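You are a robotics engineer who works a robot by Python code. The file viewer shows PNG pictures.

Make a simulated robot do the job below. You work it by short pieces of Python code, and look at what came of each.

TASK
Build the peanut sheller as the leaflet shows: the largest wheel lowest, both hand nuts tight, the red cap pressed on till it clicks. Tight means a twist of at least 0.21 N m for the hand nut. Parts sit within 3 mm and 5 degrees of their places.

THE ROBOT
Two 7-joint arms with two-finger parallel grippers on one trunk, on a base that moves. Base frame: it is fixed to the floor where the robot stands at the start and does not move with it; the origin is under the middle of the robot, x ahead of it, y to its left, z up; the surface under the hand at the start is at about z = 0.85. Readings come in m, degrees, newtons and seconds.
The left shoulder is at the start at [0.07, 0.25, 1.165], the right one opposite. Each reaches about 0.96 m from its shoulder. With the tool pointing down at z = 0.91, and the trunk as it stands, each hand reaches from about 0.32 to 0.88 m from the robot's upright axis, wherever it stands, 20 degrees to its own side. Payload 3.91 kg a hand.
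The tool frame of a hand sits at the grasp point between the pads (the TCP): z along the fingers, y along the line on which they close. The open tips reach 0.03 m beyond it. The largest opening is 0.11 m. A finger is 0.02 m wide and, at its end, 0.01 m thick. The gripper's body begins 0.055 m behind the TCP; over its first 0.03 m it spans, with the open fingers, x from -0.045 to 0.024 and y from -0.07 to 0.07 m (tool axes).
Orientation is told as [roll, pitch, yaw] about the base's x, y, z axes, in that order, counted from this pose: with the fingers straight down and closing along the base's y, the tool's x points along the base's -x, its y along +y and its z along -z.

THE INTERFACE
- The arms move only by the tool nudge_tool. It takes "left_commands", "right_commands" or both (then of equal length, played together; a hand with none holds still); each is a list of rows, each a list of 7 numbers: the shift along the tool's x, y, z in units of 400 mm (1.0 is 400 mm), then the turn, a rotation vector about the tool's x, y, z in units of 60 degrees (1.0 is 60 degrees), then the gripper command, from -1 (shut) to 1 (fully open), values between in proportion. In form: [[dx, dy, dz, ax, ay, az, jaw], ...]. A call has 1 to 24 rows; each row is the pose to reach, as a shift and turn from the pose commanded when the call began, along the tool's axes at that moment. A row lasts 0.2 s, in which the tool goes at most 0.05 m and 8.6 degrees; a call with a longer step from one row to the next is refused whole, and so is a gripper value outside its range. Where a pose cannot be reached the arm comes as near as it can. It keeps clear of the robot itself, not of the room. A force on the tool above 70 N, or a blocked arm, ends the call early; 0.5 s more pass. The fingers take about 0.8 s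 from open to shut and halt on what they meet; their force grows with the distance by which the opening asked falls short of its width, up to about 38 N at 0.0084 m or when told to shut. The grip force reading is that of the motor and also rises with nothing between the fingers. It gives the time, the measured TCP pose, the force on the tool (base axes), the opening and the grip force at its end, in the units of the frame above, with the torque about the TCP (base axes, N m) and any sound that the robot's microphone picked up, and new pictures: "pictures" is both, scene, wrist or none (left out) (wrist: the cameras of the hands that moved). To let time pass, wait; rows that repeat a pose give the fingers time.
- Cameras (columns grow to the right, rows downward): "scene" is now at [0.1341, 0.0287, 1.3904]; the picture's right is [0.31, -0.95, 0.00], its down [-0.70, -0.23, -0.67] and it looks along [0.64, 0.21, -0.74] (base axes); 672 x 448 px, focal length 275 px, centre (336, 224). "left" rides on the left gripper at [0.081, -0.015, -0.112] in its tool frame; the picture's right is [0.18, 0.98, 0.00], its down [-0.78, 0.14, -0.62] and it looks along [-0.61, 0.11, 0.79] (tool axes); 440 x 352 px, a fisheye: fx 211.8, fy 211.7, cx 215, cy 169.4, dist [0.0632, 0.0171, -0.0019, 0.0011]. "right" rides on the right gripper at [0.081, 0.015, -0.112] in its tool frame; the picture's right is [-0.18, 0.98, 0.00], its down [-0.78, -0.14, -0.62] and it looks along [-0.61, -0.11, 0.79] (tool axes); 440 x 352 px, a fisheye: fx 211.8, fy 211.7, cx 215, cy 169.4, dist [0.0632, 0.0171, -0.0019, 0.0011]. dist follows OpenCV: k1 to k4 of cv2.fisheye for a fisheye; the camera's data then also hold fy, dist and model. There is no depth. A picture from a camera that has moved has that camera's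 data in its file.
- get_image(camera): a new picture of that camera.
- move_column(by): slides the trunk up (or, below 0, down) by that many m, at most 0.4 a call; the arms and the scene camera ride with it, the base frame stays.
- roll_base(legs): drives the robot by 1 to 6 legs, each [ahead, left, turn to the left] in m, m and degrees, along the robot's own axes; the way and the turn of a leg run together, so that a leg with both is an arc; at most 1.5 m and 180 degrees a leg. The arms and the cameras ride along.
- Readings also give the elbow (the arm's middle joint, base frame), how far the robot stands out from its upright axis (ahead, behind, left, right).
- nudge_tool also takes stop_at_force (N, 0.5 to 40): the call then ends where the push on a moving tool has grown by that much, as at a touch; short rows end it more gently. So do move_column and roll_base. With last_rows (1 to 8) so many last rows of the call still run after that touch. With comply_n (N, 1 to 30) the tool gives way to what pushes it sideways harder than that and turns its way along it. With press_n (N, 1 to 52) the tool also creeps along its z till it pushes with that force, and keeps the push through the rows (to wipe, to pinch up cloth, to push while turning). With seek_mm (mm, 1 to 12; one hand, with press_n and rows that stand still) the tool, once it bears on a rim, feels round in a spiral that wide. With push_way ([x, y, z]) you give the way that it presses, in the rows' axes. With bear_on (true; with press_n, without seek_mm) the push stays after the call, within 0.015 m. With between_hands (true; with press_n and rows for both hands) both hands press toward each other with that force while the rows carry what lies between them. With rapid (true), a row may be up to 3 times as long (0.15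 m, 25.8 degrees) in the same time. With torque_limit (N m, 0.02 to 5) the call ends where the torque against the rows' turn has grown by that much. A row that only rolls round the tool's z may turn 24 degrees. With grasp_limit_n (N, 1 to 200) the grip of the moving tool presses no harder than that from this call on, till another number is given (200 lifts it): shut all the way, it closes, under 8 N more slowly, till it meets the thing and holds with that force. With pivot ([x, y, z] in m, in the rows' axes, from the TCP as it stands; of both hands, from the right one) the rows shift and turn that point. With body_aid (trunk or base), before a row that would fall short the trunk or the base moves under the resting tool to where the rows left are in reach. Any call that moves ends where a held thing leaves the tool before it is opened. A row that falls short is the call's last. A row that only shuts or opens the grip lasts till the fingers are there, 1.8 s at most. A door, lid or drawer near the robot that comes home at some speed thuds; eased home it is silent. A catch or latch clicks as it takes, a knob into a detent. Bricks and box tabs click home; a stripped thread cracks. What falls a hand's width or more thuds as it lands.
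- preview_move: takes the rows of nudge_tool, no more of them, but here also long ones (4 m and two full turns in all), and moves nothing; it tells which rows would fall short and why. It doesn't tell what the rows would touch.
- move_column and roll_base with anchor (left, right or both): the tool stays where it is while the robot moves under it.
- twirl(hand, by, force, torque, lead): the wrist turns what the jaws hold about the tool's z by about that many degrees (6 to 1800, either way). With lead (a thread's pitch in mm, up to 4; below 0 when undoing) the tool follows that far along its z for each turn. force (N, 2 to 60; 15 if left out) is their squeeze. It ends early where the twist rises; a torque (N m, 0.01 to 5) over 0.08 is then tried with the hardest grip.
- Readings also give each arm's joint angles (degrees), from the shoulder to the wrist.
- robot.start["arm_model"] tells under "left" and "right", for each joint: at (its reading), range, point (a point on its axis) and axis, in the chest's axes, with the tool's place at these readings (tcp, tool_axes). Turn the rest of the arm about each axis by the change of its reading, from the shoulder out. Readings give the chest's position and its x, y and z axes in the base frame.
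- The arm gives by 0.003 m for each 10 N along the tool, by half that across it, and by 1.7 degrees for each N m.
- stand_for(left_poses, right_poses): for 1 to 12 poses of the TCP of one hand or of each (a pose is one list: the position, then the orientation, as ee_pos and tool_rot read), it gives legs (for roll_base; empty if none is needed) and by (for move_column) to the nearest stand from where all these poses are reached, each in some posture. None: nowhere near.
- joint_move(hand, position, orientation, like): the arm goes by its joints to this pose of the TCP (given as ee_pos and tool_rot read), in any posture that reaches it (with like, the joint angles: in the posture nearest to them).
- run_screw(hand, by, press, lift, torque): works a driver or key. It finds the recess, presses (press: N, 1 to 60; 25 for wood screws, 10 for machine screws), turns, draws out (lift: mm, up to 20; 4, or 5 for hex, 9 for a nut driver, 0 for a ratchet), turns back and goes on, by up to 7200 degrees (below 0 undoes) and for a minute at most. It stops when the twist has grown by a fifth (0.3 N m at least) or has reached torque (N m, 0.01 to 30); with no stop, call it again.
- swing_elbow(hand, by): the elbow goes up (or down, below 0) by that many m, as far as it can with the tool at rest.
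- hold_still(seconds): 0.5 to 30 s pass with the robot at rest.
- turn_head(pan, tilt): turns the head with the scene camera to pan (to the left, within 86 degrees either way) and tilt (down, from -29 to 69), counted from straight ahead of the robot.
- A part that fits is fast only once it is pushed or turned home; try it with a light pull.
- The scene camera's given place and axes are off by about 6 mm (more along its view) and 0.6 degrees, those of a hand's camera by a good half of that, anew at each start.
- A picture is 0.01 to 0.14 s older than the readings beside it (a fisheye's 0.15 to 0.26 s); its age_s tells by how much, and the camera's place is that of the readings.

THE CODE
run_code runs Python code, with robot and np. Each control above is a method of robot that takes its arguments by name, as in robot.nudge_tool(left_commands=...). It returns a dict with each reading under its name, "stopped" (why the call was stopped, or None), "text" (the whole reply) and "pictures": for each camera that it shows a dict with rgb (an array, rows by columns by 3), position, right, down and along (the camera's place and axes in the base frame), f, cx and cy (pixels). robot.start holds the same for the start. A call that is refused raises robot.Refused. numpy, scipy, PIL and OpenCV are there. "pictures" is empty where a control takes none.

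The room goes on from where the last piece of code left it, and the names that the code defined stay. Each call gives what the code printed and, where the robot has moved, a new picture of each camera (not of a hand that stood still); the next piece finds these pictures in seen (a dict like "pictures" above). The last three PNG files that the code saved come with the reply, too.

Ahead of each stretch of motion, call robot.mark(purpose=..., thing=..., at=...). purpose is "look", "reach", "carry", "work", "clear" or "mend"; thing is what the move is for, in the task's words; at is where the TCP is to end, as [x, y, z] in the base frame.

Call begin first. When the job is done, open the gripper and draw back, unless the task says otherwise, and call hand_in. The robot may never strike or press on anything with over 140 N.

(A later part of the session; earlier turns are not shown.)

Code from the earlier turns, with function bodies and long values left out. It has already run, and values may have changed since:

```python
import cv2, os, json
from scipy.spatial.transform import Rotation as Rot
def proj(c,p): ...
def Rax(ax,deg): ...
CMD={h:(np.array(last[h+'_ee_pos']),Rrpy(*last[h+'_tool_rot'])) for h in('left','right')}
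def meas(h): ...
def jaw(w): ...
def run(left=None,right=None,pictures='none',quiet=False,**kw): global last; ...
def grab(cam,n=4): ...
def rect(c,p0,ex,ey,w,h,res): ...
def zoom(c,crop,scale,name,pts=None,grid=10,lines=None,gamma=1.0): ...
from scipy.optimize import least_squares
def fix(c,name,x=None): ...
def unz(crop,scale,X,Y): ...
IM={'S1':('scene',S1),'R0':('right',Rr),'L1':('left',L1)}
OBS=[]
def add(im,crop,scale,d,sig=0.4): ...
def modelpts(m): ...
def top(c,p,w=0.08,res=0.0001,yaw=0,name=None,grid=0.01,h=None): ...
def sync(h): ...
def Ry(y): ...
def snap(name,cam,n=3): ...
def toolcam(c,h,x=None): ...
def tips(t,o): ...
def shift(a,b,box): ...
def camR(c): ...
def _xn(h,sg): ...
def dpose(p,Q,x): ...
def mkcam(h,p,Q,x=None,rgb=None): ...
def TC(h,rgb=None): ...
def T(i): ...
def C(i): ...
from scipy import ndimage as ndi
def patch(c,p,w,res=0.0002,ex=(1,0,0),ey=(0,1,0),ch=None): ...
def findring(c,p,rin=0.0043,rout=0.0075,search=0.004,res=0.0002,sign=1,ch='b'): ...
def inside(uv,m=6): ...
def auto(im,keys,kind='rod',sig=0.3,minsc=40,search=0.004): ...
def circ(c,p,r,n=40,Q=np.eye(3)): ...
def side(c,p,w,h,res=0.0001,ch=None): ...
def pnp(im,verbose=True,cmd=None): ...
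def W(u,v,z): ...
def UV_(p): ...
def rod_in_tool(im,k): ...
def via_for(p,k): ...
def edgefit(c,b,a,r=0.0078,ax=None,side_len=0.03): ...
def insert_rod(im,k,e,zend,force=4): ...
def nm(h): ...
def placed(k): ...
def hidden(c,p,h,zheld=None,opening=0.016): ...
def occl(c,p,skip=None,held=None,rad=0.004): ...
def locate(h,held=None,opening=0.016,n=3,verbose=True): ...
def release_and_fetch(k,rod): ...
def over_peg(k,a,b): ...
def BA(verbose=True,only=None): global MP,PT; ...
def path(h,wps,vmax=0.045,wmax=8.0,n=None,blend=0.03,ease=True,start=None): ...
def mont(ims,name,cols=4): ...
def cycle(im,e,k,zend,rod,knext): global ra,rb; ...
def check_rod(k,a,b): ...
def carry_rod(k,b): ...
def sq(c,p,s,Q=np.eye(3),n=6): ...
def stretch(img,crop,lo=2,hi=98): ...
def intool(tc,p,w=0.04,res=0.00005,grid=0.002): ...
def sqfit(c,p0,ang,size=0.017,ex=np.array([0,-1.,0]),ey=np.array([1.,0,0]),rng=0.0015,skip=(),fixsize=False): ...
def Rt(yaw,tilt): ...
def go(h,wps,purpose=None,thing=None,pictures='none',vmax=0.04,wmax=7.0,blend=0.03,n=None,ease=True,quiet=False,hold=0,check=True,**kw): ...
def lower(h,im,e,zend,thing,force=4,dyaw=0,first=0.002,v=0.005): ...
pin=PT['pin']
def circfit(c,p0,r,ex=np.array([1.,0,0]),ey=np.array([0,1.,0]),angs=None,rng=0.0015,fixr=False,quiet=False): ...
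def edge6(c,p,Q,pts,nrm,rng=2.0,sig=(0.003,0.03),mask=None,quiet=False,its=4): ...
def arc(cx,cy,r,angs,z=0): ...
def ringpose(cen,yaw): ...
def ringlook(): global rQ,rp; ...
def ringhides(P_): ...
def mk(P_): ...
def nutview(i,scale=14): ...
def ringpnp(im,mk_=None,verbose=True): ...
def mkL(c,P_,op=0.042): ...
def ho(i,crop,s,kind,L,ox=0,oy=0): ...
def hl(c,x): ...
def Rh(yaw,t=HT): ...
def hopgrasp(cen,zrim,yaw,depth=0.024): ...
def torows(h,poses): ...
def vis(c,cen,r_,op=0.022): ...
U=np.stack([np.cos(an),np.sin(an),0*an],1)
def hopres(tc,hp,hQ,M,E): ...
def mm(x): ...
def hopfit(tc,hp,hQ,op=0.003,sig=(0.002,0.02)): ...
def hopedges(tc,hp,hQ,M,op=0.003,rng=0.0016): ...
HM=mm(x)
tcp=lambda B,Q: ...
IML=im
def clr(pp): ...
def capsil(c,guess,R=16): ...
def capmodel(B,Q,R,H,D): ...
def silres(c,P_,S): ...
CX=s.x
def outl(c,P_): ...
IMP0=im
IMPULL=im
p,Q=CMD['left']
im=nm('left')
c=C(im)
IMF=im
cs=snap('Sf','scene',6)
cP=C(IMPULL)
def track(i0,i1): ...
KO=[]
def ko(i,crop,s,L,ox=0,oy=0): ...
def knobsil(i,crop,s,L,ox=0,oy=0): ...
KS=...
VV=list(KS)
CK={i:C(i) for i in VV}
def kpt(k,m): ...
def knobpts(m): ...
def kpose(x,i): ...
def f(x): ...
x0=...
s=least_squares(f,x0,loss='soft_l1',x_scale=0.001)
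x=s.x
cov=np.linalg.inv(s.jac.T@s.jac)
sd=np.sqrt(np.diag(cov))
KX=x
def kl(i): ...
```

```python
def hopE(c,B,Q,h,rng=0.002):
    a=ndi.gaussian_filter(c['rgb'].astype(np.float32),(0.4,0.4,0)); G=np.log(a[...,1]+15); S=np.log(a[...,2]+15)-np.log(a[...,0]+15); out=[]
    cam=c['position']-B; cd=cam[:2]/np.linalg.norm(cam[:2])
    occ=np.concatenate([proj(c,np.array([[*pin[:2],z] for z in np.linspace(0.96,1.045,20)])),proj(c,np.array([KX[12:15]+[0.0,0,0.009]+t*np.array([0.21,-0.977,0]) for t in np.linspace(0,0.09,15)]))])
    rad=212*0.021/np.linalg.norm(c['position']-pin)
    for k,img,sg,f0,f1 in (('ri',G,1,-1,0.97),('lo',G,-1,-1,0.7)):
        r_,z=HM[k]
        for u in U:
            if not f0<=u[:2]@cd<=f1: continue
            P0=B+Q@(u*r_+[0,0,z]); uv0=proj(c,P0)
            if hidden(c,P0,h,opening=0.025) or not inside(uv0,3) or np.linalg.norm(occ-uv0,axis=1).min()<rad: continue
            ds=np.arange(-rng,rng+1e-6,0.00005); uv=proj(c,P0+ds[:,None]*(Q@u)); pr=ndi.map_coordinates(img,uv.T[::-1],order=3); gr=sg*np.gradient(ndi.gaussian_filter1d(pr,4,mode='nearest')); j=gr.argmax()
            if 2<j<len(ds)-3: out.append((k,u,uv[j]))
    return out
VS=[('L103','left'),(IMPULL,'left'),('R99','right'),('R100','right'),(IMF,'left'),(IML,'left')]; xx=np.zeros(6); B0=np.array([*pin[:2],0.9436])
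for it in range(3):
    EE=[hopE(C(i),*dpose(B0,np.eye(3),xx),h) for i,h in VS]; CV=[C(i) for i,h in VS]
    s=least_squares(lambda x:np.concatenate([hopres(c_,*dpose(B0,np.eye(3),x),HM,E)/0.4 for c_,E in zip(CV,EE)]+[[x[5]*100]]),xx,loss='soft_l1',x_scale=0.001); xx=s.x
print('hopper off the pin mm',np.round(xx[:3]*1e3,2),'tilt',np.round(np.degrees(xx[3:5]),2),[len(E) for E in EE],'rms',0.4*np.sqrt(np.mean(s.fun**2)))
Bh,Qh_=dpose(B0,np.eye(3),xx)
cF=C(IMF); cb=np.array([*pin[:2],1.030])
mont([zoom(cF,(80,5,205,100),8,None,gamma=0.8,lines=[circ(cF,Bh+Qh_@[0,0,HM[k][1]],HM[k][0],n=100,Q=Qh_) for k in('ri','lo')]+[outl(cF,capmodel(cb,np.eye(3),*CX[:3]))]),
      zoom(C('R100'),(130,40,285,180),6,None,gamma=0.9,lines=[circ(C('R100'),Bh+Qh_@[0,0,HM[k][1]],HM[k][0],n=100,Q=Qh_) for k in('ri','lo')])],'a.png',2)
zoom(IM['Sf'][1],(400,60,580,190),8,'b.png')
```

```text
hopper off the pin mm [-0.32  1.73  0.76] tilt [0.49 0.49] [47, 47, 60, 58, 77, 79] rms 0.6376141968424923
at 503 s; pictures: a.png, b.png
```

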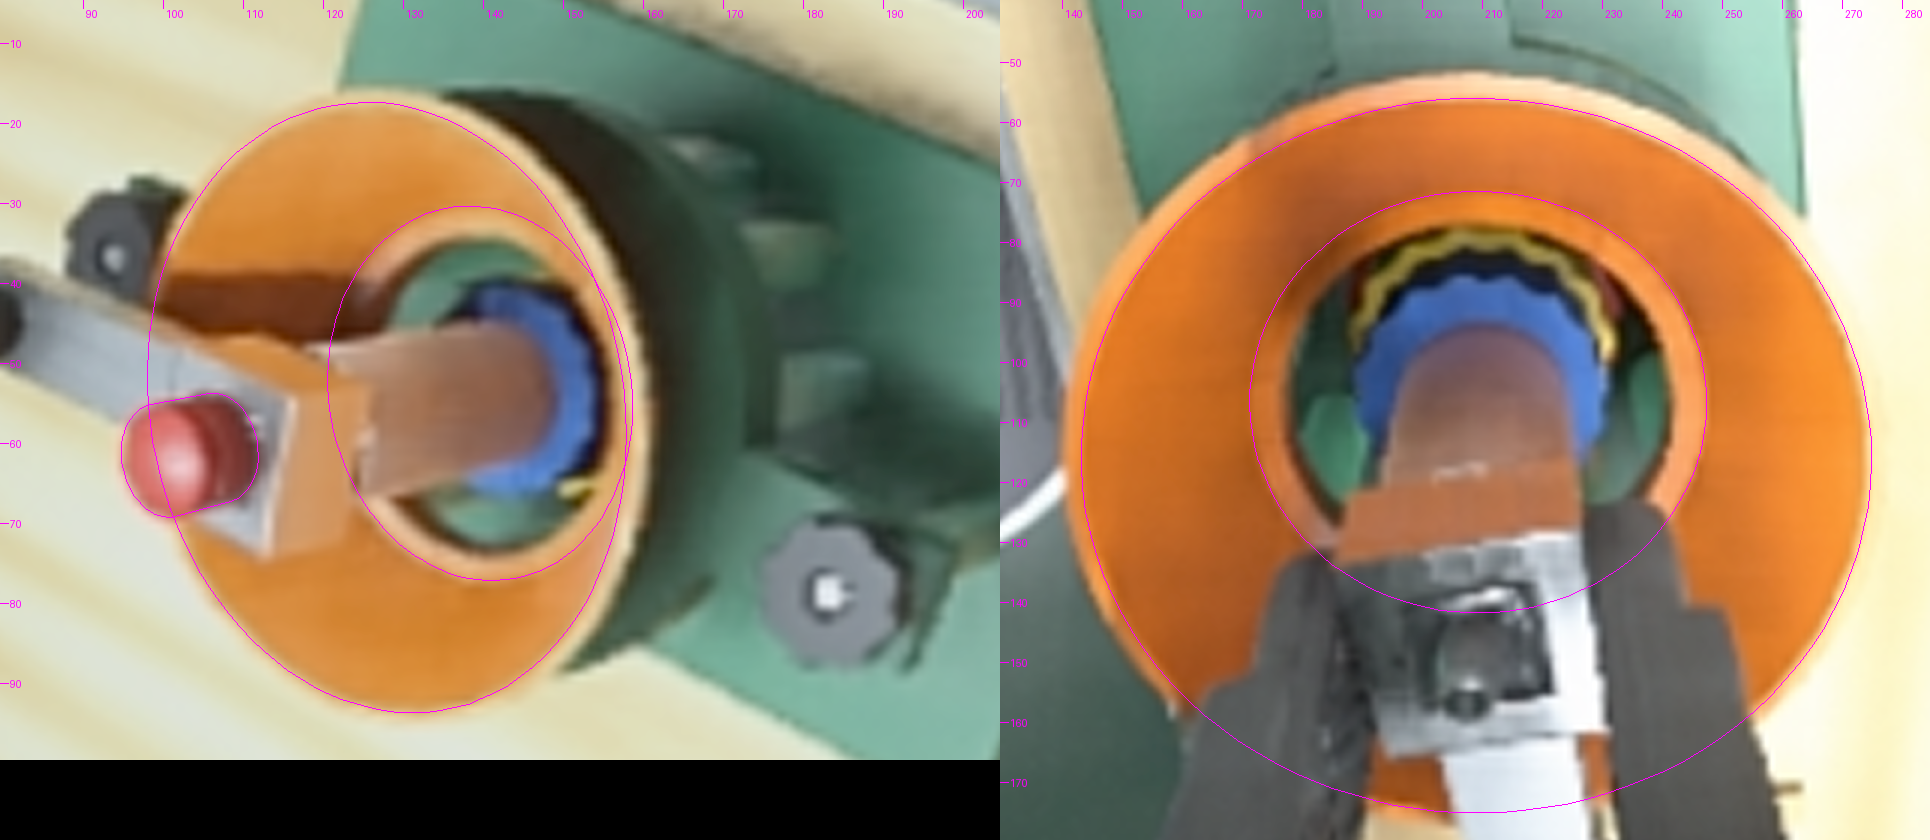

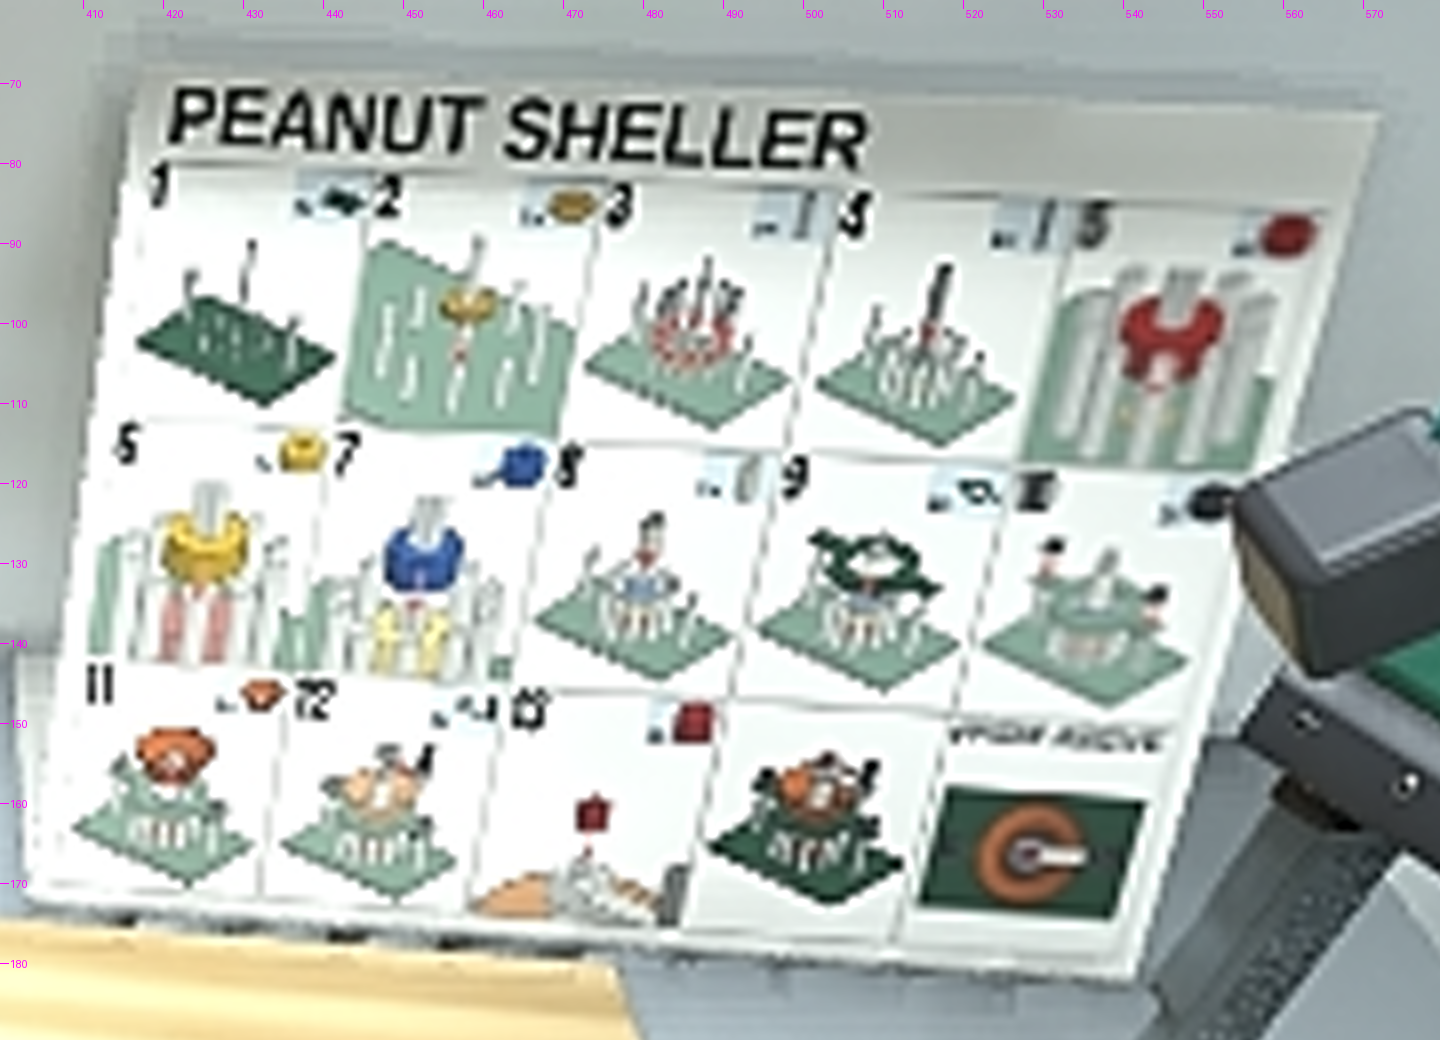

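Request:
hand_in()

```text
Handed in.
```

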